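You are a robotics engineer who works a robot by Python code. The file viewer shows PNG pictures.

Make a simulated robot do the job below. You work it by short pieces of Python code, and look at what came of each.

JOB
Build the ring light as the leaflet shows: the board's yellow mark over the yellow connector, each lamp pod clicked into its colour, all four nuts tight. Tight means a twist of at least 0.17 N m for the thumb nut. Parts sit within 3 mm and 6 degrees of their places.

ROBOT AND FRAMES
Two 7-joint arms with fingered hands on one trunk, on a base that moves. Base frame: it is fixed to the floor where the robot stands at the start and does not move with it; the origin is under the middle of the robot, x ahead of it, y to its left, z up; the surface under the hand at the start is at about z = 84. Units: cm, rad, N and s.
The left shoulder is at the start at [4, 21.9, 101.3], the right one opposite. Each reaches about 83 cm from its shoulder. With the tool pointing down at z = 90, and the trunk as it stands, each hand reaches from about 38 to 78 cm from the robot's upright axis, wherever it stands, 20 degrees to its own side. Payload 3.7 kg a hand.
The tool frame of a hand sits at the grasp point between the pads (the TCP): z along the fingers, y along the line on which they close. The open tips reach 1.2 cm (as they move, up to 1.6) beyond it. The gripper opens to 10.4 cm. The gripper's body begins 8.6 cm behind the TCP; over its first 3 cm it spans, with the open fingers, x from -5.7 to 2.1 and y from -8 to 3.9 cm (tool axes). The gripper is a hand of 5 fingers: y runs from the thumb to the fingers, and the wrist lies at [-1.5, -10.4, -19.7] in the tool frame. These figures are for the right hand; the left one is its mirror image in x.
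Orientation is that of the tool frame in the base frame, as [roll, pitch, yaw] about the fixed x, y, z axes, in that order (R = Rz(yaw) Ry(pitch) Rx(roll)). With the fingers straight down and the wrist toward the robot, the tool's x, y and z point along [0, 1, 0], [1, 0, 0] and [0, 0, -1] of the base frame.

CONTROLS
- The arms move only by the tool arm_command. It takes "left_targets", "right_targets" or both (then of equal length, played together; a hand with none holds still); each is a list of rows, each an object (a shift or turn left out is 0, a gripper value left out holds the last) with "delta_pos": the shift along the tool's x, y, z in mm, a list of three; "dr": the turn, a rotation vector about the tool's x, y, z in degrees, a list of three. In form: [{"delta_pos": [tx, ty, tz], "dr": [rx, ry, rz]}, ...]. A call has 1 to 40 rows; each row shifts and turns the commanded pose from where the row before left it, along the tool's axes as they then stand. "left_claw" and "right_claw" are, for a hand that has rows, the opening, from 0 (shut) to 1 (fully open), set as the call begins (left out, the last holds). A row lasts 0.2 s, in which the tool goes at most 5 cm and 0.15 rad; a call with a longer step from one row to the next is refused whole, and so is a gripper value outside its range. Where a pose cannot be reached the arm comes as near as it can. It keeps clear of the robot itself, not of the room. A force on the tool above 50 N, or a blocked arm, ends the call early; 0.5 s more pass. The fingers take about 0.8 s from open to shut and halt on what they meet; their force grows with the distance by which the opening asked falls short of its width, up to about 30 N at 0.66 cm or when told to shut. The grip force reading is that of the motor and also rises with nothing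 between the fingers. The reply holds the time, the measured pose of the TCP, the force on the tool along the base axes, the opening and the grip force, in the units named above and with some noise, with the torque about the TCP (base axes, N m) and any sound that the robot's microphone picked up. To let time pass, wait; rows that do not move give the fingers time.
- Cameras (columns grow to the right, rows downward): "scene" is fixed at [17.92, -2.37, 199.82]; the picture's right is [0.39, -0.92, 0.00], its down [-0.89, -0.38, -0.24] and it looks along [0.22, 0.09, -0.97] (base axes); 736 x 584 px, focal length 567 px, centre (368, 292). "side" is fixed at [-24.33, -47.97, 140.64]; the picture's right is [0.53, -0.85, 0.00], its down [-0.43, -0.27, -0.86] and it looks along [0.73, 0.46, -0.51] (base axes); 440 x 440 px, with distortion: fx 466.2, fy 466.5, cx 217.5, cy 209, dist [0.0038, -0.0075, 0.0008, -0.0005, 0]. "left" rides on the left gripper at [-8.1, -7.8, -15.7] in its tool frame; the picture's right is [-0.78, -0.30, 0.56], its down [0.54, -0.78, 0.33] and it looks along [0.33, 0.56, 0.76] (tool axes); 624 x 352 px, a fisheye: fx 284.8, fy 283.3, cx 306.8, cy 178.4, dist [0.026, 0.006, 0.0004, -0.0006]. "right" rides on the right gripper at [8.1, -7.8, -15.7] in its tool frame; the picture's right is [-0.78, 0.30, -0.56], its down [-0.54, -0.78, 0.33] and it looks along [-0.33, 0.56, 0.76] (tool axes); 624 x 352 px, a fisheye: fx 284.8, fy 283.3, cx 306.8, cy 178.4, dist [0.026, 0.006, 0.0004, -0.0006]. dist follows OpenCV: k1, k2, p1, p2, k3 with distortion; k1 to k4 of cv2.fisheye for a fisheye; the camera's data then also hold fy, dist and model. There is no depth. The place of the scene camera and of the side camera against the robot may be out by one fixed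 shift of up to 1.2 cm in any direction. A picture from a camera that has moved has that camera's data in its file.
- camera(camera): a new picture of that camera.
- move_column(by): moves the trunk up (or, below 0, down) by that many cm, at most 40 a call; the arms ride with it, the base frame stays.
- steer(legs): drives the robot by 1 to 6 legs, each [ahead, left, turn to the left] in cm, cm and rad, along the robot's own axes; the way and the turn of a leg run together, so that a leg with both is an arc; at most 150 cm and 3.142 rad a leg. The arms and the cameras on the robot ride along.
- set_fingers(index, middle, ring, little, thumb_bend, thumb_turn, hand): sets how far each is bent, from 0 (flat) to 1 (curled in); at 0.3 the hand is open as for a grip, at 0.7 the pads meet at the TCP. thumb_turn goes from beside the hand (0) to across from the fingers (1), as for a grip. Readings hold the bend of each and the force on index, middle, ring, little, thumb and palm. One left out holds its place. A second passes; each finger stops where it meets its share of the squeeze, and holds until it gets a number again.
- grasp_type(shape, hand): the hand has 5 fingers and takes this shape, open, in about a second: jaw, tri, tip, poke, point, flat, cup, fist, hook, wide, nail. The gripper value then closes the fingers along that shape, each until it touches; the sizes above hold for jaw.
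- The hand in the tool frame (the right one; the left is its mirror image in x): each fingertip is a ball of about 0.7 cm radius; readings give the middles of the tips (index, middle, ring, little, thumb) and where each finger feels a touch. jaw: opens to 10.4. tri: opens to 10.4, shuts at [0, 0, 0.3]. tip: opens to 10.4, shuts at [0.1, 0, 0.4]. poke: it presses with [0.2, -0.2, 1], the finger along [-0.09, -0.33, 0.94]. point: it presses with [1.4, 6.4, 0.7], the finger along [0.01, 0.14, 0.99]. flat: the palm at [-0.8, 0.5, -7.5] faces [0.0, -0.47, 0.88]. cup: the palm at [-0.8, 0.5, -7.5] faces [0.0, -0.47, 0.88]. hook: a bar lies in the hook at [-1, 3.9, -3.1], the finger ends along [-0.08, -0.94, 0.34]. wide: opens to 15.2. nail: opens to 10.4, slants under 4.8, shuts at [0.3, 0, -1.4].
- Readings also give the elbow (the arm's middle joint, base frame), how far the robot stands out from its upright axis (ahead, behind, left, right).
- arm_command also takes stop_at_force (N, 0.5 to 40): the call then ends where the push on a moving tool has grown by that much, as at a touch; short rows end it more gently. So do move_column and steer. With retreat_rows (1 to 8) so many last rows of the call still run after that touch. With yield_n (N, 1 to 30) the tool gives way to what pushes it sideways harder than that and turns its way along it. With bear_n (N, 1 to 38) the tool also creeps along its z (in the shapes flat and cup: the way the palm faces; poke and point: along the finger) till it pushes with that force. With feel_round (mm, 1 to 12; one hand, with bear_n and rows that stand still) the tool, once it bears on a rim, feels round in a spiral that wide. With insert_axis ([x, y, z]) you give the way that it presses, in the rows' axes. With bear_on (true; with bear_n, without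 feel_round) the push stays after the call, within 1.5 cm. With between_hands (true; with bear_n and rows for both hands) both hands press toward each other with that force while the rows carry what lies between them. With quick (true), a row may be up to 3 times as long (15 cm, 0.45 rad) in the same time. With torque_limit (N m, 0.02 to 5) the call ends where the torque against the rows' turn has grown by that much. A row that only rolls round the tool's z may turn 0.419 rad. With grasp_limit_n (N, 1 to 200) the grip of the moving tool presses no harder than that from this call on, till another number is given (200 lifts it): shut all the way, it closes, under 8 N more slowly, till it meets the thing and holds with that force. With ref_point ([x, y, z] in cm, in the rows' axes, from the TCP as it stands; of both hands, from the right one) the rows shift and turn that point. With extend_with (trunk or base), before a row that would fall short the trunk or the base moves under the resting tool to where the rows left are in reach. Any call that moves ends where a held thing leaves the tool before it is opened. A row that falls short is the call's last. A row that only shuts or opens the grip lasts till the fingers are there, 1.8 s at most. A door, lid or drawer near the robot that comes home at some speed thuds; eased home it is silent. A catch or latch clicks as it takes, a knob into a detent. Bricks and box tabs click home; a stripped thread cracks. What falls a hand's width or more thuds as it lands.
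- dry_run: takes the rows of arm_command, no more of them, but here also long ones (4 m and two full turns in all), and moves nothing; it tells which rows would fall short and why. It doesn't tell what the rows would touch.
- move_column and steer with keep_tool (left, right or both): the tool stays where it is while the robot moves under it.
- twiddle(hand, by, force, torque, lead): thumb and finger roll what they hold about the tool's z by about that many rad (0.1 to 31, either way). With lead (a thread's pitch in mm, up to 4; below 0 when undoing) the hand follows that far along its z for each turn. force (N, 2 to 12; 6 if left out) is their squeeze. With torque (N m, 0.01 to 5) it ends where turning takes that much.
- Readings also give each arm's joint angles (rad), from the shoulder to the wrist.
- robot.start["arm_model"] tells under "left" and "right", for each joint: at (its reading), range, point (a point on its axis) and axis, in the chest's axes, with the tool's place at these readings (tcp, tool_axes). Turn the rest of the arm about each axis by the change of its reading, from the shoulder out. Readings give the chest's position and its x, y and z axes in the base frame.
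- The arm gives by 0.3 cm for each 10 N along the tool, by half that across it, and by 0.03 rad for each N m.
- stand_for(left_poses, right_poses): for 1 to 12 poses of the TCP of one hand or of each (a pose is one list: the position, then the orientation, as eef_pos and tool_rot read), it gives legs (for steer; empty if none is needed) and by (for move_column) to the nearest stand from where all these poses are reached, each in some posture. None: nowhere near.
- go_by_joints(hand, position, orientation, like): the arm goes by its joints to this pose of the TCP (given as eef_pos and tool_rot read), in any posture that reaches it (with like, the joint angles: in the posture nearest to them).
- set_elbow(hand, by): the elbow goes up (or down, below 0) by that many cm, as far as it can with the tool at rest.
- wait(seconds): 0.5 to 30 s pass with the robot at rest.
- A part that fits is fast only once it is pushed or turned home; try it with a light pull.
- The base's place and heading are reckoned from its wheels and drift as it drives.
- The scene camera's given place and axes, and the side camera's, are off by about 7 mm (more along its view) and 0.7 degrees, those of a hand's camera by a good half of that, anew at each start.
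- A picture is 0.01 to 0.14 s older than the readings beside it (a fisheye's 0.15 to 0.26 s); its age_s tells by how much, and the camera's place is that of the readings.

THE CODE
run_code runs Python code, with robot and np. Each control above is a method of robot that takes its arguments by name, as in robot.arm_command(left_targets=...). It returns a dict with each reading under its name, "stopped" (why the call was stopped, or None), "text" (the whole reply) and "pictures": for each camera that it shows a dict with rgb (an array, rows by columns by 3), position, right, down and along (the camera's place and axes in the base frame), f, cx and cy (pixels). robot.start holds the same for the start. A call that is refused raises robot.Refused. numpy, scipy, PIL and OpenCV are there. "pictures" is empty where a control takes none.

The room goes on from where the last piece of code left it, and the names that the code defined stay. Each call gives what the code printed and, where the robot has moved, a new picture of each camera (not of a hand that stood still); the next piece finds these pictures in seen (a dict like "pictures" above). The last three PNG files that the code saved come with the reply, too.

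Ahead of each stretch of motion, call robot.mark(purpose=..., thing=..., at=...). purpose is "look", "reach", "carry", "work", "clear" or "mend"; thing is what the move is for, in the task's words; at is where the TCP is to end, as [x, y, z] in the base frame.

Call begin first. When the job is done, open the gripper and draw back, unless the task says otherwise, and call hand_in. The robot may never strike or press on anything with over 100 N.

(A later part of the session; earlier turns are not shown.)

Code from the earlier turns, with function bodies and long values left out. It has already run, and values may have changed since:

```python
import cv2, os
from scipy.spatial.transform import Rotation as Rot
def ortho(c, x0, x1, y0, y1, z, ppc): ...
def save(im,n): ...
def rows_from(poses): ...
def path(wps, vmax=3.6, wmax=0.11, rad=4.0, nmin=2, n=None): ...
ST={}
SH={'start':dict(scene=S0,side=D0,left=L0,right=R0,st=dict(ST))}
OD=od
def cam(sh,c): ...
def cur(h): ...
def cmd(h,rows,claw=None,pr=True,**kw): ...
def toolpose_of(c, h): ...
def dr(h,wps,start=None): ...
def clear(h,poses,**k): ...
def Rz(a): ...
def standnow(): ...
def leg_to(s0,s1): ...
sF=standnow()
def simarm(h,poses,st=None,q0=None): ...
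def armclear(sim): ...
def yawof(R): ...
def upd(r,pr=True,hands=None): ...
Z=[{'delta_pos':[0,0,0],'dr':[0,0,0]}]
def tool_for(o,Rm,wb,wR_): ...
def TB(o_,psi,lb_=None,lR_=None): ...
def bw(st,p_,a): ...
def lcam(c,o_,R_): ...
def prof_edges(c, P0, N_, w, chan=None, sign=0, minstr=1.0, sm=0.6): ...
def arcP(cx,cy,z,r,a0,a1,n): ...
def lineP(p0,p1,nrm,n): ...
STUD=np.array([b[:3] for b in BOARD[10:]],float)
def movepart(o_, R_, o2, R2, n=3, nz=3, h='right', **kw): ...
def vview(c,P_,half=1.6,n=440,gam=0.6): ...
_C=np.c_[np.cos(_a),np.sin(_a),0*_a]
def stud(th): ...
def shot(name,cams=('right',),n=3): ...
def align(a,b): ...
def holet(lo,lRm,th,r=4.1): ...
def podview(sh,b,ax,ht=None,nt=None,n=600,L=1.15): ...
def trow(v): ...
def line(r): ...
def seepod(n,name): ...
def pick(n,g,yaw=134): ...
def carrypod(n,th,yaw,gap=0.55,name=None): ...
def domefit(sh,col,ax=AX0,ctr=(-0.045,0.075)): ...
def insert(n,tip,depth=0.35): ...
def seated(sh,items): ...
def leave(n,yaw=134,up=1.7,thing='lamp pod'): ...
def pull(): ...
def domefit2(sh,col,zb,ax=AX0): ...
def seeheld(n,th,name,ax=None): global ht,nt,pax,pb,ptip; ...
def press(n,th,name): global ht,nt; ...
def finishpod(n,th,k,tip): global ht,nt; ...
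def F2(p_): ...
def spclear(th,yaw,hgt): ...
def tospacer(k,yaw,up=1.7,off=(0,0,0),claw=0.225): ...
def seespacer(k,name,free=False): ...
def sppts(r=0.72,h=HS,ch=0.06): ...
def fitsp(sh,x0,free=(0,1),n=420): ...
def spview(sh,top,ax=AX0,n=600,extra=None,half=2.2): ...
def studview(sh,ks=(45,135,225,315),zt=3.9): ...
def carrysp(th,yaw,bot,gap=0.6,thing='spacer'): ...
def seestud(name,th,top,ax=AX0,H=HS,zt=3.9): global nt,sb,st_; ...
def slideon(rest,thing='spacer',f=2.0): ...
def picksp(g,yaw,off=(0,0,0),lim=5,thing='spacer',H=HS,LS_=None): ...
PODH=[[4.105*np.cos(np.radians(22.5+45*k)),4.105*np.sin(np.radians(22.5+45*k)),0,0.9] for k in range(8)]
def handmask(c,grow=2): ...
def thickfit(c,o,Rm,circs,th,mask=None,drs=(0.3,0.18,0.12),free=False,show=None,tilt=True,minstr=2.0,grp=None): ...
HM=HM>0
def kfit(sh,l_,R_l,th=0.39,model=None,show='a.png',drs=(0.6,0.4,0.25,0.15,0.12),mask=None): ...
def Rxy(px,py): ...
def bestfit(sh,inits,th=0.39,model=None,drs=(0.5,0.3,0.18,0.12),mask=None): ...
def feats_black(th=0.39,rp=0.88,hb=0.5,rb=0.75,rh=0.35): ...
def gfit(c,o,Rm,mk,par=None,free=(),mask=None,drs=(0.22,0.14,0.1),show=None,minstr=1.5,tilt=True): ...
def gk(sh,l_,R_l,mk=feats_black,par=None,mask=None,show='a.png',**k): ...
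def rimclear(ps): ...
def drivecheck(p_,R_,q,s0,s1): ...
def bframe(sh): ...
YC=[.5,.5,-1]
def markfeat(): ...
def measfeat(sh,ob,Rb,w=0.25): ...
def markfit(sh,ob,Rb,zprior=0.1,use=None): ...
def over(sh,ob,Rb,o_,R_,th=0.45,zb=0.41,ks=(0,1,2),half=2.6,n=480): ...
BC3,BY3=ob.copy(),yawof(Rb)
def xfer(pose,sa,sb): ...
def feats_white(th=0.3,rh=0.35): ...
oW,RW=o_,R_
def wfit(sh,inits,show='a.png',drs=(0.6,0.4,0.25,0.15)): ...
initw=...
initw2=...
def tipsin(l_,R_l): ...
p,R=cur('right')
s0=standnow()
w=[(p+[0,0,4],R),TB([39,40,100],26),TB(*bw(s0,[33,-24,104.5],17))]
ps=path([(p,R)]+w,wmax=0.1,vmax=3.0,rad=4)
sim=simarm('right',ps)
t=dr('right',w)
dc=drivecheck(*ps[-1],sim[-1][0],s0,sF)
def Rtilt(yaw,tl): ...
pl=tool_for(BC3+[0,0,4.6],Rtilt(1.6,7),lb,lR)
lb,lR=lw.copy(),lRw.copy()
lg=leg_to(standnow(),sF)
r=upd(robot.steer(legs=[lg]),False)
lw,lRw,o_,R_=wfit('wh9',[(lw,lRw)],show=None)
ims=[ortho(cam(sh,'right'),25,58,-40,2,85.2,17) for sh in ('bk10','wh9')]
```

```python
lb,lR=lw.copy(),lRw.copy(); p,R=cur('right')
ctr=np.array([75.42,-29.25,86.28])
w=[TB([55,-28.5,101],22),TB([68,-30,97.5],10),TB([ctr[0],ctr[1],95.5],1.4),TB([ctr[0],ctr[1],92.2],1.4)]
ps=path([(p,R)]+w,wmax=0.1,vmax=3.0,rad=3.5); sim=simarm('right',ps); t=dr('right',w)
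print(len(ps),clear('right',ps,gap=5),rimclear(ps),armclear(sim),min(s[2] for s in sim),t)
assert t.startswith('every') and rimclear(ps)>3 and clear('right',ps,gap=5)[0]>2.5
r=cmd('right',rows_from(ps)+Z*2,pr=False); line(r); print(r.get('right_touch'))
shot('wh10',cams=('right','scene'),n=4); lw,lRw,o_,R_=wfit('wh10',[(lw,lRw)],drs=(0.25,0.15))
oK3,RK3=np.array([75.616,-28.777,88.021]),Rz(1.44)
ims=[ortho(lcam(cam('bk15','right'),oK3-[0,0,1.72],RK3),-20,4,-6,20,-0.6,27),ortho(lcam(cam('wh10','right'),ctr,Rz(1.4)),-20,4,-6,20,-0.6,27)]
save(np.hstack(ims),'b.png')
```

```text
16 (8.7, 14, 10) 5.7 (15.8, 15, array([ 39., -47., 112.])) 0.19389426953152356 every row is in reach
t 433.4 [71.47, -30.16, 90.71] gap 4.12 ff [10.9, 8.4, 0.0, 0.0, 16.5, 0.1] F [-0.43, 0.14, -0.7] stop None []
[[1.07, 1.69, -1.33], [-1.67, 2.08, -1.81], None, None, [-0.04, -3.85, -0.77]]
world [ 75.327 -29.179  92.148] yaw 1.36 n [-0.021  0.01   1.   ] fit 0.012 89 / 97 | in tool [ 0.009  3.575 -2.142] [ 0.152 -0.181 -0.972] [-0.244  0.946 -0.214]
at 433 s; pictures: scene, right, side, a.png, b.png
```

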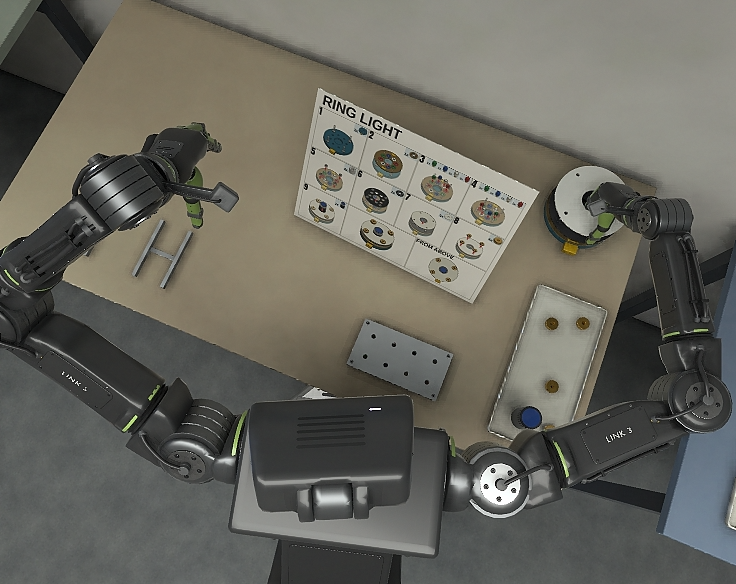

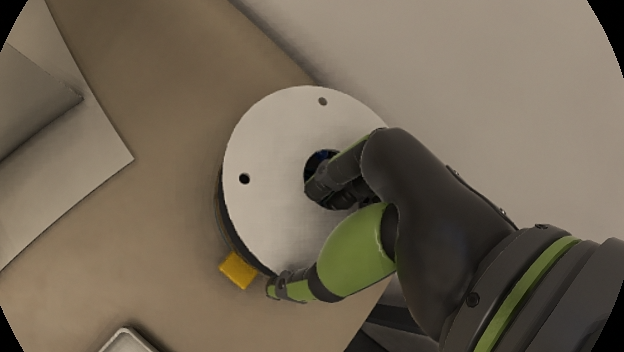

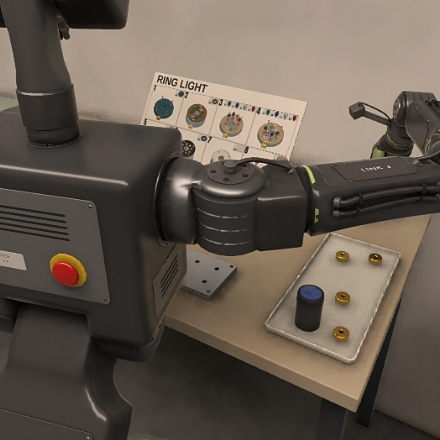

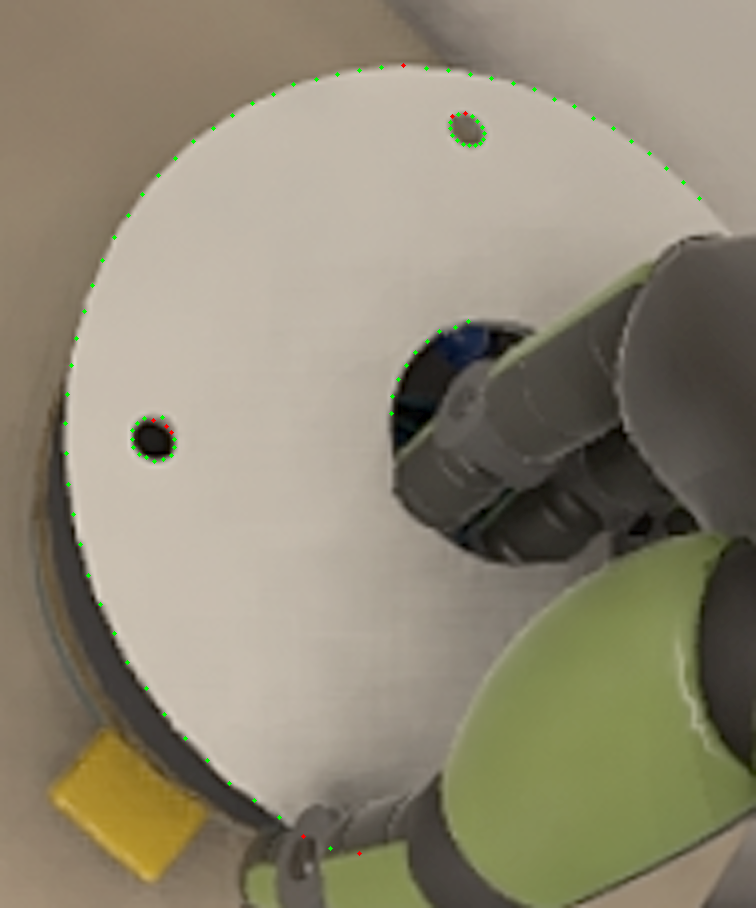

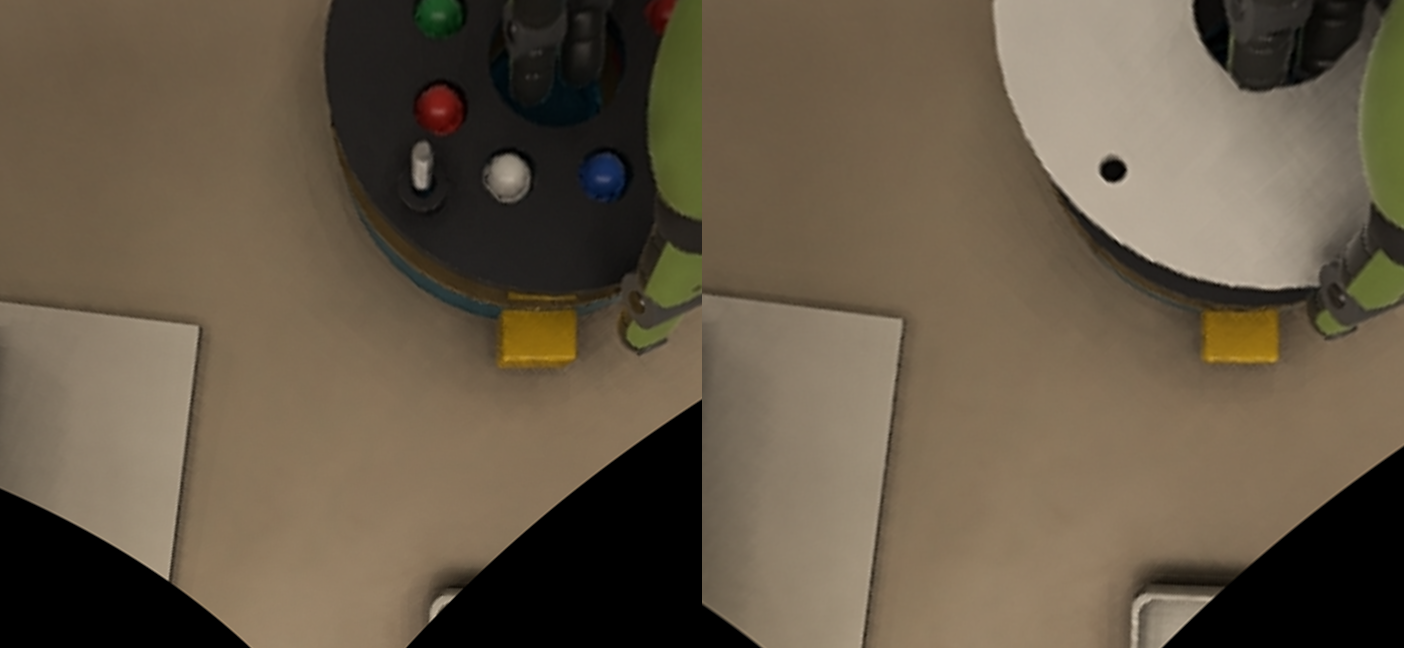

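```python
oS3=oK3-[0,0,1.72]
ims=[]
for sh,o,R_b in (('bk15',oS3,RK3),('wh10',ctr,Rz(1.4))):
    ims.append(ortho(lcam(cam(sh,'right'),o,R_b),-20,-6,9,23,-2.1,45))
save(np.hstack(ims),'a.png')
def stackfeat():
    return [('cR',)+lineP([-8.0,-1.4,-0.6],[-9.1,-1.4,-0.6],[0,-1,0],10)+(YC,),('cN',)+lineP([-9.4,-1,-0.6],[-9.4,1,-0.6],[-1,0,0],10)+([.5,.5,0],),('cL',)+lineP([-8.0,1.4,-0.6],[-9.1,1.4,-0.6],[0,1,0],10)+([.5,.5,0],),
      ('kr',)+arcP(0,0,1.27,7.59,132,165,16)+([1,0,0],),('kr2',)+arcP(0,0,1.27,7.59,193,198,4)+([1,0,0],),
      ('fF',)+lineP([-8.45,13.3,-2.1],[-7.9,19.5,-2.1],[1,-0.1,0],14)+([0,0,1],),('fR',)+lineP([-9.2,12.75,-2.1],[-17,13.6,-2.1],[-0.1,-1,0],14)+([0,0,1],)]
for sh,o,R_b in (('bk15',oS3,RK3),('bk14',oS3,RK3),('wh10',ctr,Rz(1.4))):
    q=lcam(cam(sh,'right'),o,R_b); print(sh,q['position'])
    for n,P_,N_,ch in stackfeat(): print('  ',n,np.round(prof_edges(q,P_,N_,0.6 if n[0]=='f' else 0.25,chan=ch,sign=-1 if n[0] in 'fc' else 1),2))
```

```text
bk15 [-13.351   4.637  18.571]
   cR [-0.07 -0.07 -0.07 -0.07 -0.07 -0.07 -0.07 -0.07 -0.06 -0.06]
   cN [-0.07 -0.04 -0.03 -0.04 -0.07 -0.06 -0.08 -0.06 -0.04 -0.03]
   cL [-0.02 -0.03 -0.01 -0.06 -0.05 -0.03 -0.04 -0.01 -0.   -0.06]
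   kr [ 0.   -0.    0.01  0.01  0.01  0.01 -0.2   0.01  0.01  0.02  0.01  0.   -0.   -0.21  0.03  0.01]
   kr2 [ 0.22 -0.12  0.19 -0.19]
   fF [ 0.03   nan   nan   nan   nan   nan   nan -0.27   nan   nan   nan   nan   nan   nan]
   fR [  nan -0.36 -0.35   nan   nan   nan -0.4    nan   nan   nan   nan   nan   nan   nan]
bk14 [-13.275   4.424  18.721]
   cR [-0.01 -0.01 -0.02 -0.   -0.   -0.    0.    0.   -0.    0.  ]
   cN [-0.09 -0.09 -0.09 -0.11 -0.09 -0.05 -0.05 -0.07 -0.09 -0.08]
   cL [-0.1  -0.06 -0.07 -0.13 -0.12 -0.1  -0.11 -0.1  -0.07 -0.08]
   kr [-0.09 -0.07  0.07 -0.11 -0.08 -0.14  0.05 -0.09 -0.11 -0.02 -0.01  0.03 -0.21 -0.15 -0.15 -0.06]
   kr2 [ 0.16  0.21 -0.2  -0.07]
   fF [ 0.29   nan   nan   nan   nan   nan   nan   nan   nan -0.24   nan   nan   nan   nan]
   fR [nan nan nan nan nan nan nan nan nan nan nan nan nan nan]
wh10 [-10.303   3.617  22.68 ]
   cR [-0.06 -0.06 -0.06 -0.06 -0.06 -0.06 -0.06 -0.06 -0.06 -0.06]
   cN [ 0.    0.   -0.    0.03  0.01  0.01 -0.03 -0.01 -0.02 -0.04]
   cL [-0.04 -0.07 -0.08 -0.1  -0.06 -0.07 -0.06 -0.03 -0.03 -0.04]
   kr [-0.08 -0.06  0.21 -0.09 -0.1  -0.05 -0.05 -0.07 -0.06 -0.04 -0.05 -0.06 -0.06 -0.05 -0.04 -0.01]
   kr2 [ 0.02 -0.03 -0.2  -0.15]
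   fF [-0.04   nan   nan   nan   nan   nan   nan   nan   nan   nan   nan   nan -0.53   nan]
   fR [nan nan nan nan nan nan nan nan nan nan nan nan nan nan]
at 433 s; pictures: a.png
```

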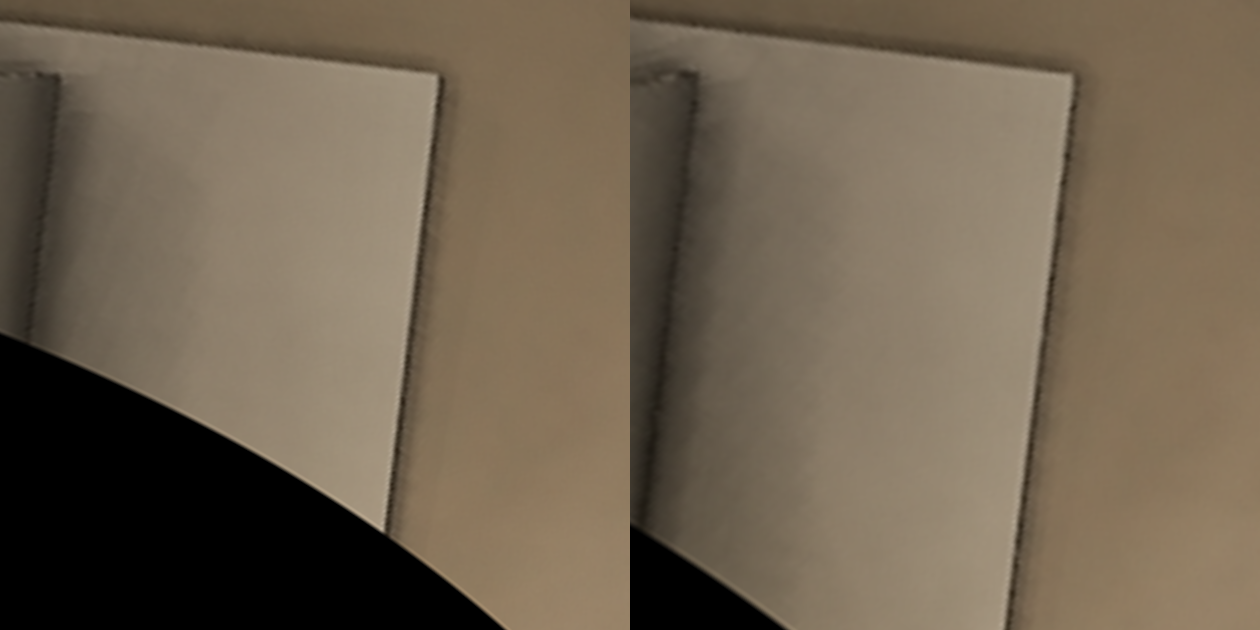

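```python
def stackfeat():
    return [('cR',)+lineP([-8.0,-1.4,-0.6],[-9.1,-1.4,-0.6],[0,-1,0],10)+(YC,-1),('cN',)+lineP([-9.4,-1,-0.6],[-9.4,1,-0.6],[-1,0,0],10)+([.5,.5,0],-1),('cL',)+lineP([-8.0,1.4,-0.6],[-9.1,1.4,-0.6],[0,1,0],10)+([.5,.5,0],-1),
      ('kr',)+arcP(0,0,1.27,7.59,135,165,16)+([1,0,0],1),
      ('fF',)+lineP([-7.6,14,-2.1],[-6.66,21.5,-2.1],[0.992,-0.124,0],14)+([0,0,1],-1),('fR',)+lineP([-8.3,13.3,-2.1],[-17,14.3,-2.1],[-0.115,-0.993,0],14)+([0,0,1],-1)]
def smeas(sh,o,R_b,w=0.3):
    q=lcam(cam(sh,'right'),o,R_b); return q,{n:prof_edges(q,P_,N_,w,chan=ch,sign=sg) for n,P_,N_,ch,sg in stackfeat()}
q,m=smeas('bk15',oS3,RK3); SREF={}
for n,v in m.items():
    x=np.arange(len(v)); ok=np.isfinite(v)&(np.abs(v-np.nanmedian(v))<0.1); SREF[n]=np.polyval(np.polyfit(x[ok],v[ok],1),x) if n[0]=='f' else np.full(len(v),np.median(v[ok])); print(n,np.round(v,2))
def stackfit(sh,ob,Rb,zprior=0.1,use=None,ws=(0.3,0.2,0.2),pr=False):
    z0=ob[2]; ob=ob.copy()
    for it,w in enumerate(ws):
        q,m=smeas(sh,ob,Rb,w); A=[];b=[];nm=[]
        for n,P_,N_,ch,sg in stackfeat():
            if use and n not in use: continue
            d=m[n]-SREF[n]; ok=np.isfinite(d)
            if ok.sum()<3: continue
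            ok&=np.abs(d-np.nanmedian(d))<0.07
            for p_,n_,d_ in zip(P_[ok],N_[ok],d[ok]):
                v=p_-q['position']; A.append([n_[0],n_[1],p_[0]*n_[1]-p_[1]*n_[0],-(v[:2]@n_[:2])/v[2]]); b.append(d_); nm.append(n)
        A=np.array(A);b=np.array(b); wz=0.05/zprior
        x=np.linalg.lstsq(np.vstack([A,[0,0,0,wz]]),np.r_[b,wz*(z0-ob[2])],rcond=None)[0]
        ob=ob+Rb@[x[0],x[1],x[3]]; Rb=Rb@Rz(np.degrees(x[2]))
    e=b-A@x; print('stack',ob,'yaw %.2f'%yawof(Rb),{n:round(float(e[np.array(nm)==n].mean()),3) for n in set(nm)}); return ob,Rb
for zp in (0.001,0.2): ob,Rb=stackfit('wh10',ctr,Rz(1.4),zp)
print('disc',(o_-ob)@Rb,yawof(Rb.T@R_),(Rb.T@R_)[:,2]); tipsin(lw,lRw)
```

```text
cR [-0.07 -0.07 -0.07 -0.07 -0.07 -0.07 -0.07 -0.07 -0.06 -0.07]
cN [-0.07 -0.04 -0.04 -0.04 -0.07 -0.06 -0.08 -0.06 -0.04 -0.03]
cL [-0.02 -0.03 -0.01 -0.06 -0.05 -0.03 -0.04 -0.01 -0.   -0.06]
kr [ 0.    0.    0.01  0.01  0.01 -0.19 -0.   -0.17 -0.02  0.01  0.01  0.01 -0.02  0.02  0.03  0.01]
fF [ 0.04  0.02  0.03  0.02  0.02  0.01  0.02  0.02  0.01  0.01  0.01 -0.    0.    0.01]
fR [-0.02 -0.01 -0.02 -0.02 -0.03 -0.04 -0.04 -0.04 -0.04 -0.04 -0.05 -0.06 -0.06 -0.07]
stack [ 75.411 -29.325  86.28 ] yaw 1.30 {'cN': 0.036, 'fF': -0.002, 'cR': -0.036, 'kr': -0.032, 'cL': 0.033, 'fR': 0.032}
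stack [ 75.417 -29.323  86.184] yaw 1.27 {'cN': 0.039, 'fF': -0.012, 'cR': -0.018, 'kr': -0.041, 'cL': 0.017, 'fR': 0.004}
disc [-0.087  0.146  5.964] 0.09351558778550614 [-0.021  0.011  1.   ]
[[-2.928  0.34  -2.111]
 [-3.122 -1.753 -1.993]
 [-8.004 -1.842 -1.112]] [2.947 3.581 8.213] [173.371 209.316 192.96 ] to pods [1.5, 0.69]
at 433 s; pictures: none, as the robot has not moved
```

```python
ims=[]
for sh,o,R_b in (('bk15',oS3,RK3),):
    q=lcam(cam(sh,'right'),o,R_b)
    for k in (0,1):
        g=STUD[k]+[0,0,3.2]; im,to,a=vview(q,g,half=1.4,n=700,gam=0.8)
        for z_,r_,col in ((3.9,0.21,(255,0,0)),(3.8,0.3,(255,255,0)),(2.13,0.36,(0,255,0)),(2.13,0.76,(0,255,0))):
            for u in to(_C[::4]*r_+STUD[k]+[0,0,z_]): cv2.circle(im,(int(u[0]),int(u[1])),2,col,-1)
        ims.append(im)
save(np.hstack(ims),'a.png')
```

```text
at 433 s; pictures: a.png
```

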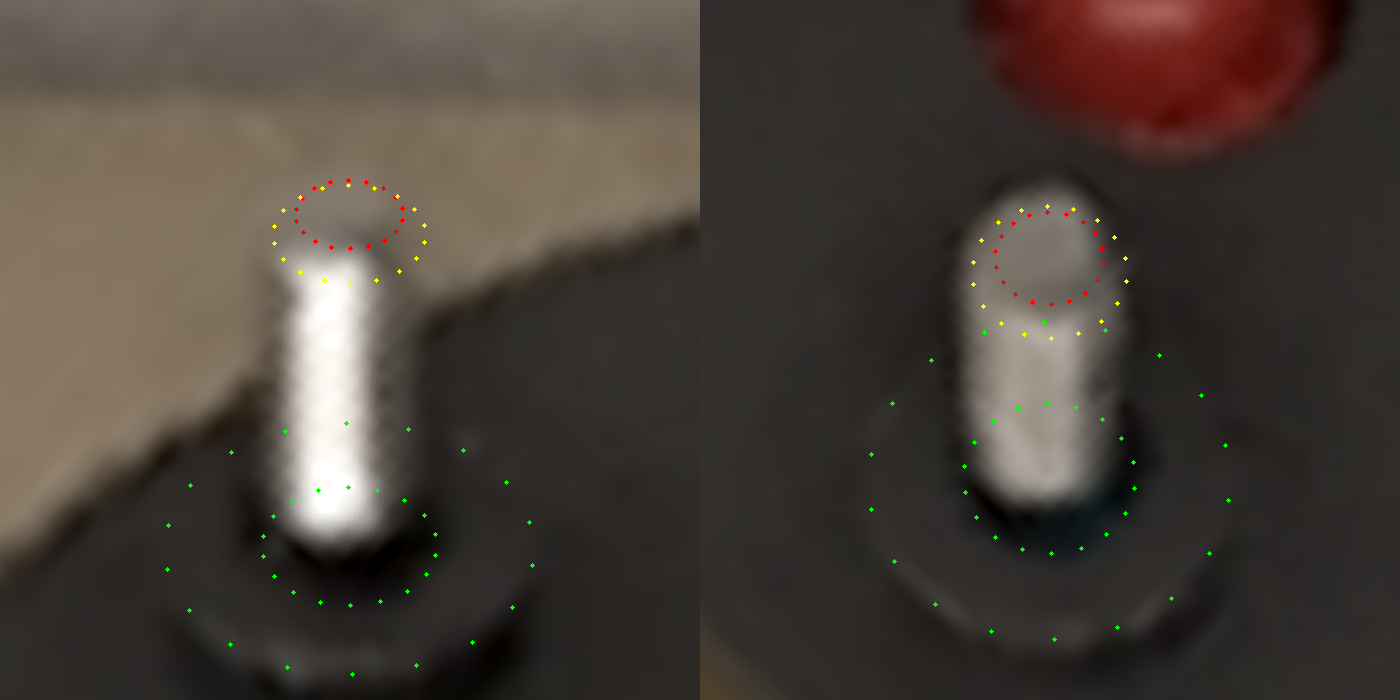

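```python
def feats_white(th=0.3,rh=0.36,rc=2.23):
    F=[dict(c=(0,0),z=0,r=7.59,s=-1,k='out',th=th),dict(c=(0,0),z=0,r=rc,s=1,k='all')]
    for q in STUD: F+=[dict(c=q[:2],z=0,r=rh,s=1,k='all')]
    return F
for sh,o0,R0_ in (('wh1',oW,RW),('wh2',oW,RW)):
    for th in (0.0,0.15,0.3):
        o,Rm,i_=gfit(cam(sh,'right'),o0,R0_,feats_white,dict(th=th,rh=0.36,rc=2.23),free=('rh','rc'),mask=HM); print(sh,th,o,Rm[:,2],i_['med'],i_['inl'],i_['n'],{k:round(float(v),3) for k,v in i_['par'].items()})
HM2=HM.copy().astype(np.uint8); cv2.fillPoly(HM2,[np.array([[262,272],[300,262],[320,262],[320,310],[262,310]])],1); HM2=HM2>0
for sh in ('wh9','wh10'):
  for th in (0.0,0.3):
    l_,R_l,o,Rm=gk(sh,lw,lRw,mk=feats_white,par=dict(th=th,rh=0.37,rc=2.23),mask=HM2); print('   far holes',(STUD[[0,3]]@Rm.T+o-ob)@Rb)
```

```text
wh1 0.0 [34.257 48.985 85.507] [-0.005 -0.002  1.   ] 0.013 136 151 {'th': 0.0, 'rh': 0.349, 'rc': 2.218}
wh1 0.15 [34.269 48.981 85.49 ] [-0.004 -0.004  1.   ] 0.012 140 151 {'th': 0.15, 'rh': 0.351, 'rc': 2.22}
wh1 0.3 [34.293 48.975 85.458] [-0.005 -0.007  1.   ] 0.012 141 152 {'th': 0.3, 'rh': 0.354, 'rc': 2.226}
wh2 0.0 [34.335 48.919 85.533] [-0.001 -0.001  1.   ] 0.01 125 132 {'th': 0.0, 'rh': 0.363, 'rc': 2.228}
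wh2 0.15 [34.391 48.913 85.475] [-0.002 -0.003  1.   ] 0.012 125 133 {'th': 0.15, 'rh': 0.365, 'rc': 2.223}
wh2 0.3 [34.45  48.909 85.453] [ 0.001 -0.001  1.   ] 0.014 114 133 {'th': 0.3, 'rh': 0.359, 'rc': 2.222}
world [ 46.058 -17.849 104.51 ] yaw 31.88 n [-0.015 -0.009  1.   ] fit 0.012 126 / 128 | in tool [-0.023  3.624 -1.945] [ 0.134 -0.169 -0.976] [-0.249  0.948 -0.198]
   far holes [[-27.557  18.126  18.399]
 [-23.093  10.58   18.402]]
world [ 46.094 -17.818 104.477] yaw 32.00 n [-0.015 -0.007  1.   ] fit 0.01 129 / 129 | in tool [-0.032  3.676 -1.921] [ 0.136 -0.167 -0.977] [-0.248  0.949 -0.197]
   far holes [[-27.534  18.16   18.354]
 [-23.053  10.623  18.371]]
world [ 75.34  -29.173  92.104] yaw 1.41 n [-0.024  0.005  1.   ] fit 0.011 124 / 128 | in tool [ 0.005  3.597 -2.1  ] [ 0.147 -0.185 -0.972] [-0.243  0.945 -0.217]
   far holes [[ 4.299  4.546  6.002]
 [ 4.32  -4.222  6.047]]
world [ 75.378 -29.17   92.092] yaw 1.52 n [-0.02   0.005  1.   ] fit 0.011 126 / 129 | in tool [-0.004  3.636 -2.096] [ 0.147 -0.182 -0.972] [-0.241  0.947 -0.214]
   far holes [[ 4.33   4.557  5.97 ]
 [ 4.367 -4.211  6.023]]
at 433 s; pictures: a.png
```

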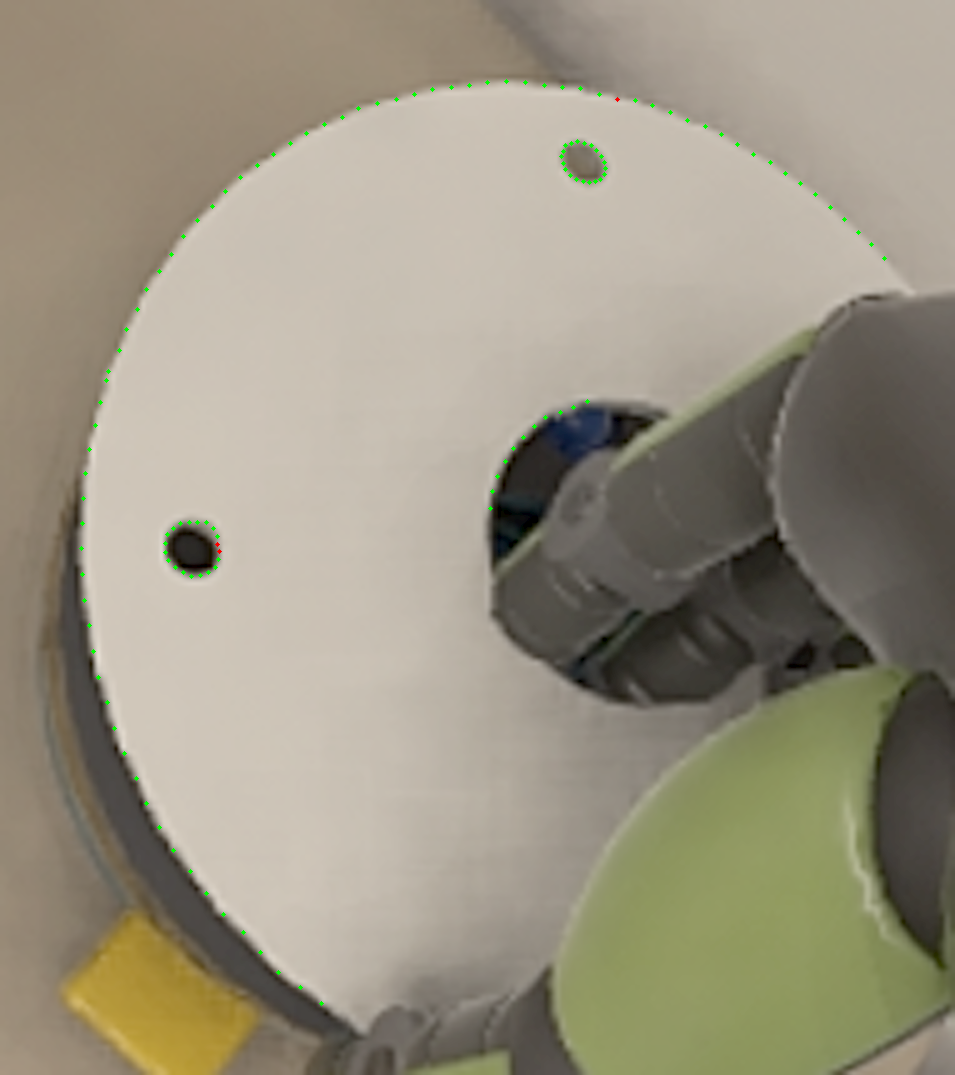

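```python
WP=dict(th=0.15,rh=0.36,rc=2.23)
lw,lRw,o_,R_=gk('wh10',lw,lRw,mk=feats_white,par=WP,mask=HM2,show=None)
ob=np.array([75.412,-29.322,86.22]); Rb=Rz(1.3)
def Ry_(a): return Rot.from_rotvec(np.radians([0,a,0])).as_matrix()
R2=Rb@Ry_(8); o2=ob+Rb@[4.384,0.02,4.3]-R2@[4.384,0,-0.3]
pl=tool_for(o2,R2,lw,lRw); print(pl[0],clear('right',[pl],gap=5),dr('right',[pl]))
robot.mark(purpose='carry',thing='white disc',at=[float(v) for v in pl[0]])
r=movepart(o_,R_,o2,R2,n=5,nz=3,pr=False); line(r); print(r.get('right_touch'))
def wlook(sh,use=None):
    global lw,lRw,o_,R_,ob,Rb
    if sh not in SH: shot(sh,n=4)
    lw,lRw,o_,R_=gk(sh,lw,lRw,mk=feats_white,par=WP,mask=HM2,show=None,drs=(0.3,0.2,0.14,0.1)); ob,Rb=stackfit(sh,np.r_[ob[:2],86.22],Rb,0.15,use=use)
    print('hole bottoms - studs',((STUD+[0,0,-0.3])@R_.T+o_-ob)@Rb-STUD,'n',(Rb.T@R_)[:,2])
    q=lcam(cam(sh,'right'),ob,Rb); ims=[]
    for k in (0,1):
        im,to,a=vview(q,STUD[k]+[0,0,4.2],half=1.3,n=500,gam=0.7)
        for P_,col in ((_C[::5]*0.2+STUD[k]+[0,0,3.95],(255,0,0)),(((_C[::5]*0.36+STUD[k])@R_.T+o_-ob)@Rb,(0,255,0)),(((_C[::5]*0.36+STUD[k]-[0,0,0.3])@R_.T+o_-ob)@Rb,(0,128,255))):
            for u in to(P_): cv2.circle(im,(int(u[0]),int(u[1])),1,col,-1)
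        ims.append(im)
    save(np.hstack(ims),'a.png')
wlook('wh11',use=('cR','cN','cL','fF','fR'))
```

```text
world [ 75.359 -29.172  92.095] yaw 1.46 n [-0.023  0.004  1.   ] fit 0.01 126 / 129 | in tool [-0.     3.616 -2.095] [ 0.146 -0.184 -0.972] [-0.242  0.946 -0.216]
[ 71.489 -30.16   90.61 ] (9.3, 0, 10) every row is in reach
t 435.1 [71.54, -30.2, 90.79] gap 4.12 ff [11.1, 8.2, 0.0, 0.0, 16.6, 0.1] F [-0.34, 0.25, -0.66] stop None []
[[1.12, 1.64, -1.3], [-1.71, 2.19, -1.73], None, None, [0.09, -3.83, -0.8]]
world [ 75.739 -29.288  91.532] yaw 1.54 n [0.133 0.01  0.991] fit 0.011 120 / 128 | in tool [-0.002  3.608 -2.112] [ 0.15  -0.187 -0.971] [-0.241  0.945 -0.22 ]
stack [ 75.726 -29.255  86.131] yaw 1.40 {'cN': -0.004, 'fF': -0.003, 'cR': 0.008, 'fR': 0.003, 'cL': 0.04}
hole bottoms - studs [[-0.081 -0.025  4.494]
 [-0.002 -0.045  5.661]
 [ 0.025 -0.045  5.715]
 [-0.053 -0.025  4.548]] n [0.133 0.007 0.991]
at 435 s; pictures: scene, right, side, a.png
```

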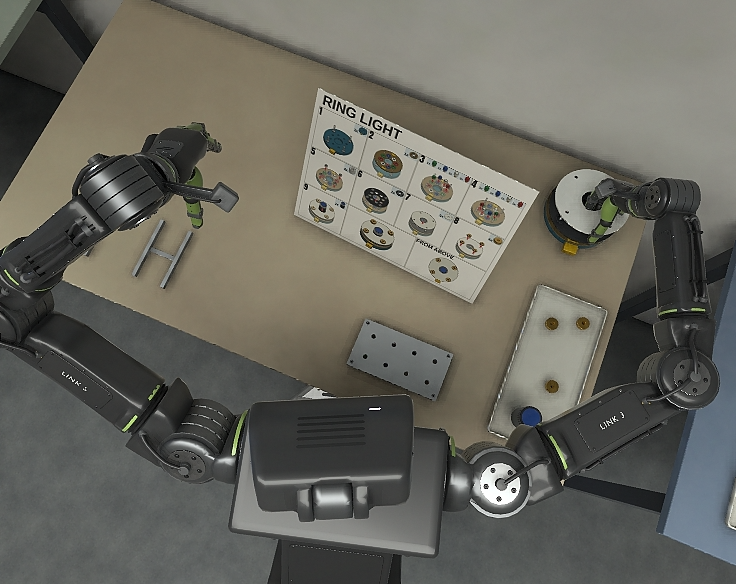

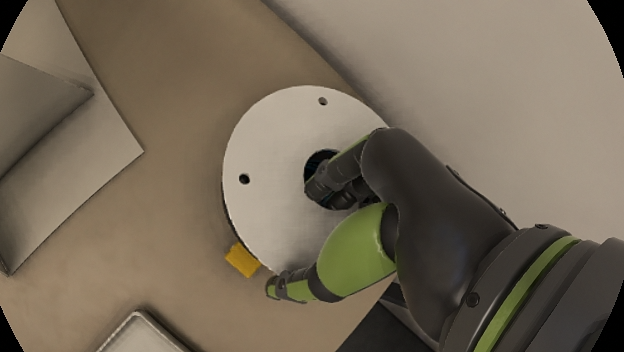

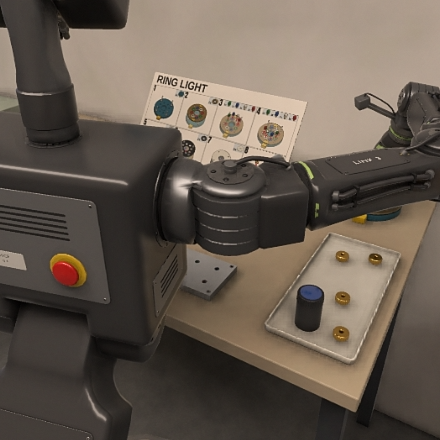

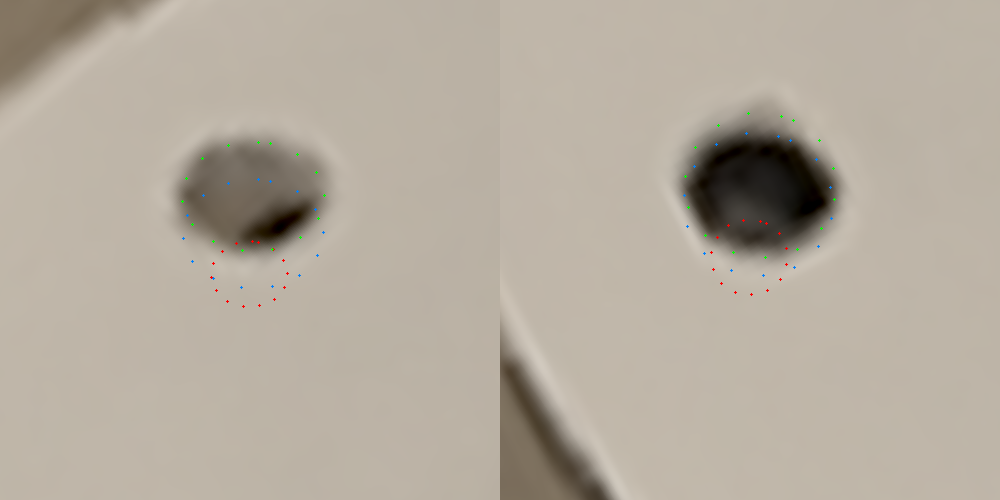

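```python
pc,Rc=toolpose_of(SH['wh11']['right'],'right')
d0=Rc.T@np.array([0.07,0.045,-0.25]); d1=Rc.T@np.array([0,0,-0.16])
r=cmd('right',[trow(d0)]+[trow(d1)]*5+Z*2,stop_at_force=2,pr=False); line(r); print(r.get('right_touch'),r['right_ft_torque'])
wlook('wh12',use=('cR','cN','cL','fF','fR'))
```

```text
t 436.9 [71.55, -30.2, 89.87] gap 4.11 ff [11.1, 8.4, 0.0, 0.1, 16.7, 0.0] F [0.51, 0.4, -0.84] stop None []
[[1.18, 1.67, -1.34], [-1.67, 2.25, -1.77], None, None, [0.04, -3.75, -0.82]] [0.02, 0.03, 0.03]
world [ 75.681 -29.228  90.677] yaw 1.52 n [0.131 0.009 0.991] fit 0.011 120 / 128 | in tool [-0.004  3.617 -2.106] [ 0.149 -0.189 -0.971] [-0.241  0.945 -0.221]
stack [ 75.56  -29.211  86.321] yaw 1.41 {'cN': -0.005, 'fF': -0.004, 'cR': -0.006, 'fR': -0.003, 'cL': -0.014}
hole bottoms - studs [[ 0.032 -0.013  3.46 ]
 [ 0.108 -0.03   4.61 ]
 [ 0.131 -0.03   4.657]
 [ 0.056 -0.012  3.506]] n [0.131 0.006 0.991]
at 437 s; pictures: scene, right, side, a.png
```

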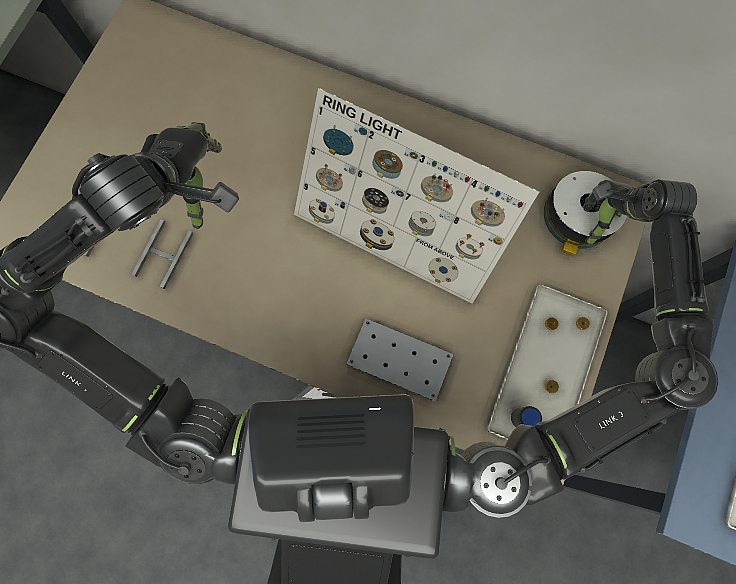

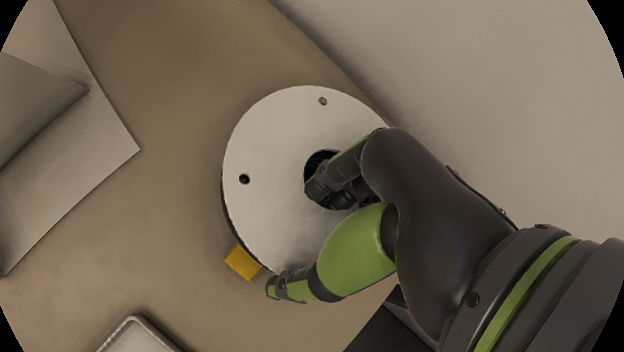

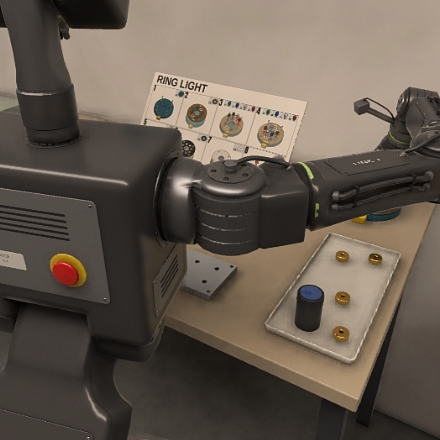

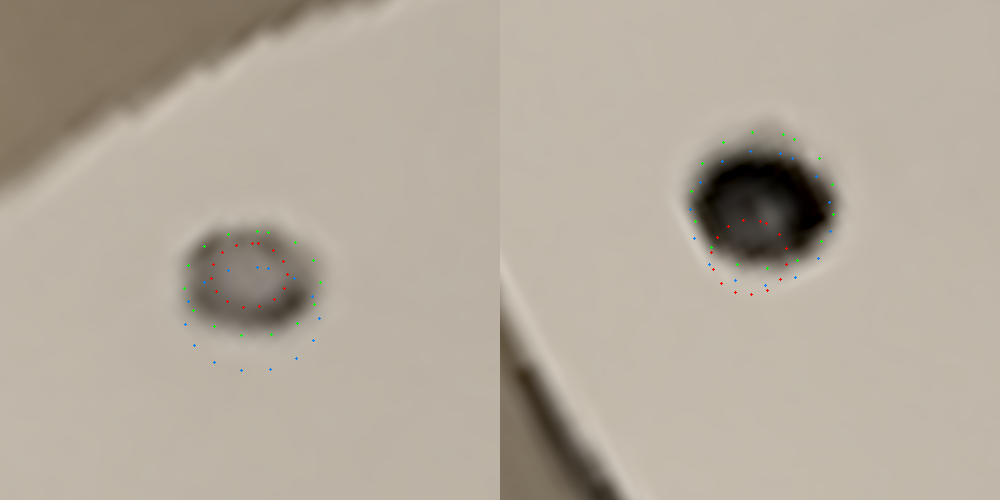

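```python
pc,Rc=toolpose_of(SH['wh12']['right'],'right'); piv=R_@[4.384,0,-0.15]+o_
W=[(np.zeros(3),np.eye(3))]
for k in range(1,9):
    Rr=Rb@Ry_(-0.65*k)@Rb.T; pt=piv+Rr@(pc-piv)+[0,0,-min(k,2)*0.05]; W.append((Rc.T@(pt-pc),Rc.T@Rr@Rc))
r=cmd('right',rows_from(W)+Z*2,stop_at_force=2.5,pr=False); line(r); print(r.get('right_touch'),r['right_ft_torque'])
wlook('wh13',use=('cR','cN','cL','fF','fR')); tipsin(lw,lRw)
```

```text
t 438.5 [71.56, -30.09, 89.61] gap 4.09 ff [11.8, 8.2, 0.0, 0.0, 17.0, 0.0] F [0.3, 0.0, -0.6] stop stopped in row 5 (right hand): the force on the tool changed by as much as was asked; the commanded pose now lies on the row's line, as far along as the tool got []
[[1.08, 1.68, -1.32], [-1.71, 2.02, -1.92], None, None, [0.07, -3.96, -0.7]] [-0.04, 0.04, 0.03]
world [ 75.641 -29.133  90.615] yaw 1.73 n [0.073 0.013 0.997] fit 0.011 123 / 128 | in tool [ 0.016  3.595 -2.167] [ 0.162 -0.203 -0.966] [-0.236  0.942 -0.238]
stack [ 75.501 -29.143  86.349] yaw 1.29 {'cN': -0.004, 'fF': -0.003, 'cR': 0.003, 'fR': -0.002, 'cL': 0.0}
hole bottoms - studs [[ 0.07   0.036  3.6  ]
 [ 0.093 -0.031  4.24 ]
 [ 0.167 -0.03   4.334]
 [ 0.144  0.037  3.694]] n [0.073 0.011 0.997]
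[[-2.982  0.314 -1.973]
 [-3.232 -1.804 -1.977]
 [-8.059 -1.812 -0.945]] [2.998 3.701 8.261] [173.995 209.169 192.674] to pods [1.5, 0.61]
at 439 s; pictures: scene, right, side, a.png
```

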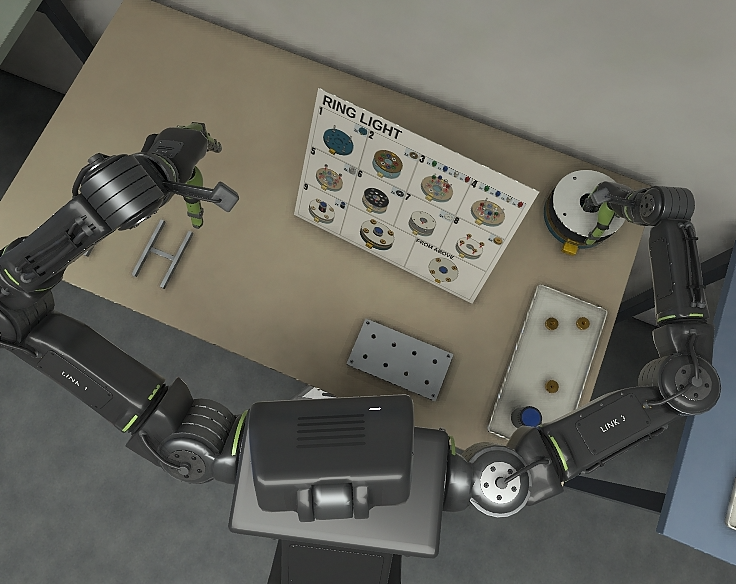

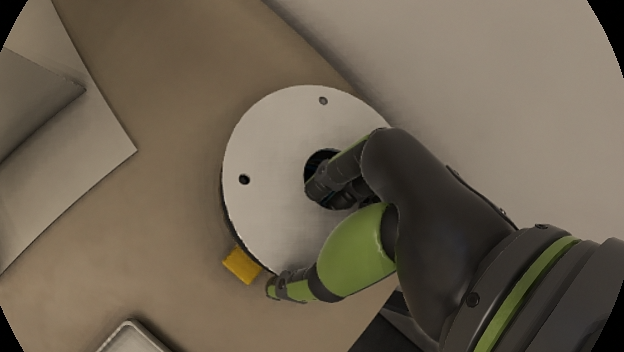

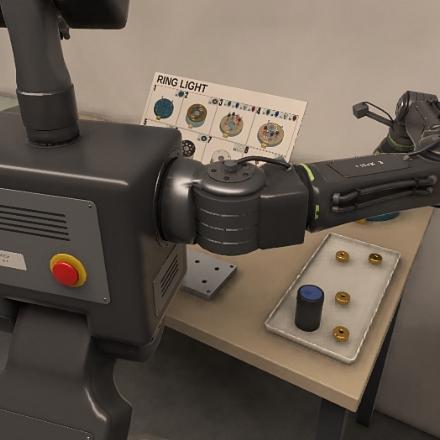

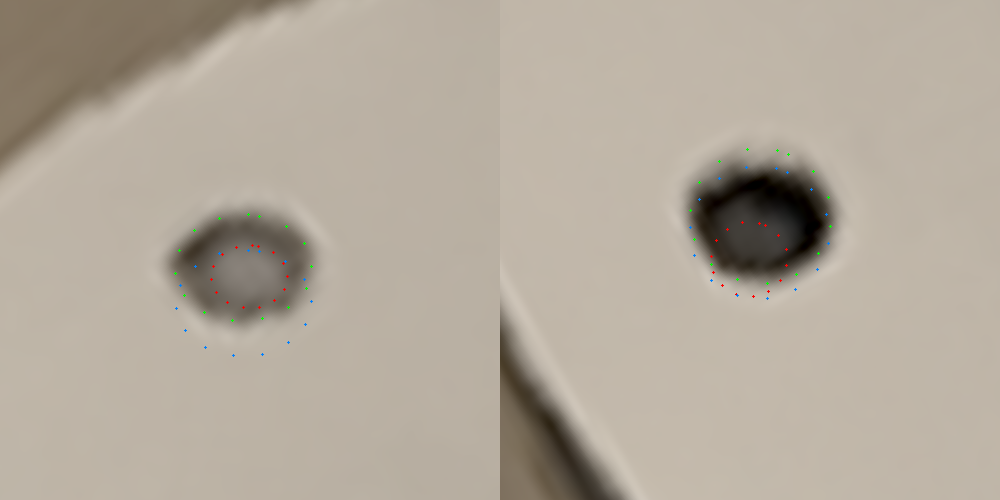

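```python
pc,Rc=toolpose_of(SH['wh13']['right'],'right'); d1=Rc.T@np.array([0,0,-0.13])
r=cmd('right',[trow(d1)]*5+Z*2,stop_at_force=3,pr=False); line(r); print(r.get('right_touch'),r['right_ft_torque'],r['right_fingertips'])
wlook('wh14',use=('cR','cN','cL','fF','fR')); tipsin(lw,lRw)
```

```text
t 439.6 [71.6, -30.08, 89.57] gap 3.06 ff [5.4, 0.0, 0.0, 0.0, 3.2, 0.1] F [-1.6, 0.2, 0.9] stop stopped in row 3 (right hand): the force on the tool changed by as much as was asked; the commanded pose now lies on the row's line, as far along as the tool got []
[[0.6, 2.64, -1.98], None, None, None, [-0.12, -2.61, -0.58]] [0.01, -0.03, 0.01] [[0.4, 1.88, 0.56], [-1.0, 1.2, 0.39], [-2.51, -0.65, -5.47], [-3.56, -0.86, -6.23], [-0.14, -2.64, 0.59]]
world [ 74.768 -29.036  91.691] yaw -1.66 n [-0.457  0.149  0.877] fit 0.032 20 / 33 | in tool [ 0.456  2.517 -2.828] [ 0.404 -0.615 -0.677] [-0.172  0.675 -0.717]
stack [ 75.542 -29.171  86.379] yaw 1.40 {'cN': -0.004, 'fF': -0.003, 'cR': -0.001, 'fR': -0.003, 'cL': -0.01}
hole bottoms - studs [[-0.636 -0.163  6.562]
 [ 0.382  0.251  2.483]
 [-0.634  0.374  3.534]
 [-1.651 -0.041  7.613]] n [-0.453  0.16   0.877]
[[-2.849  0.257 -1.923]
 [-2.946 -1.306 -1.955]
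 [-5.831 -2.059  0.62 ]] [2.861 3.222 6.184] [174.852 203.905 199.452] to pods [1.62, 0.89]
at 440 s; pictures: scene, right, side, a.png
```

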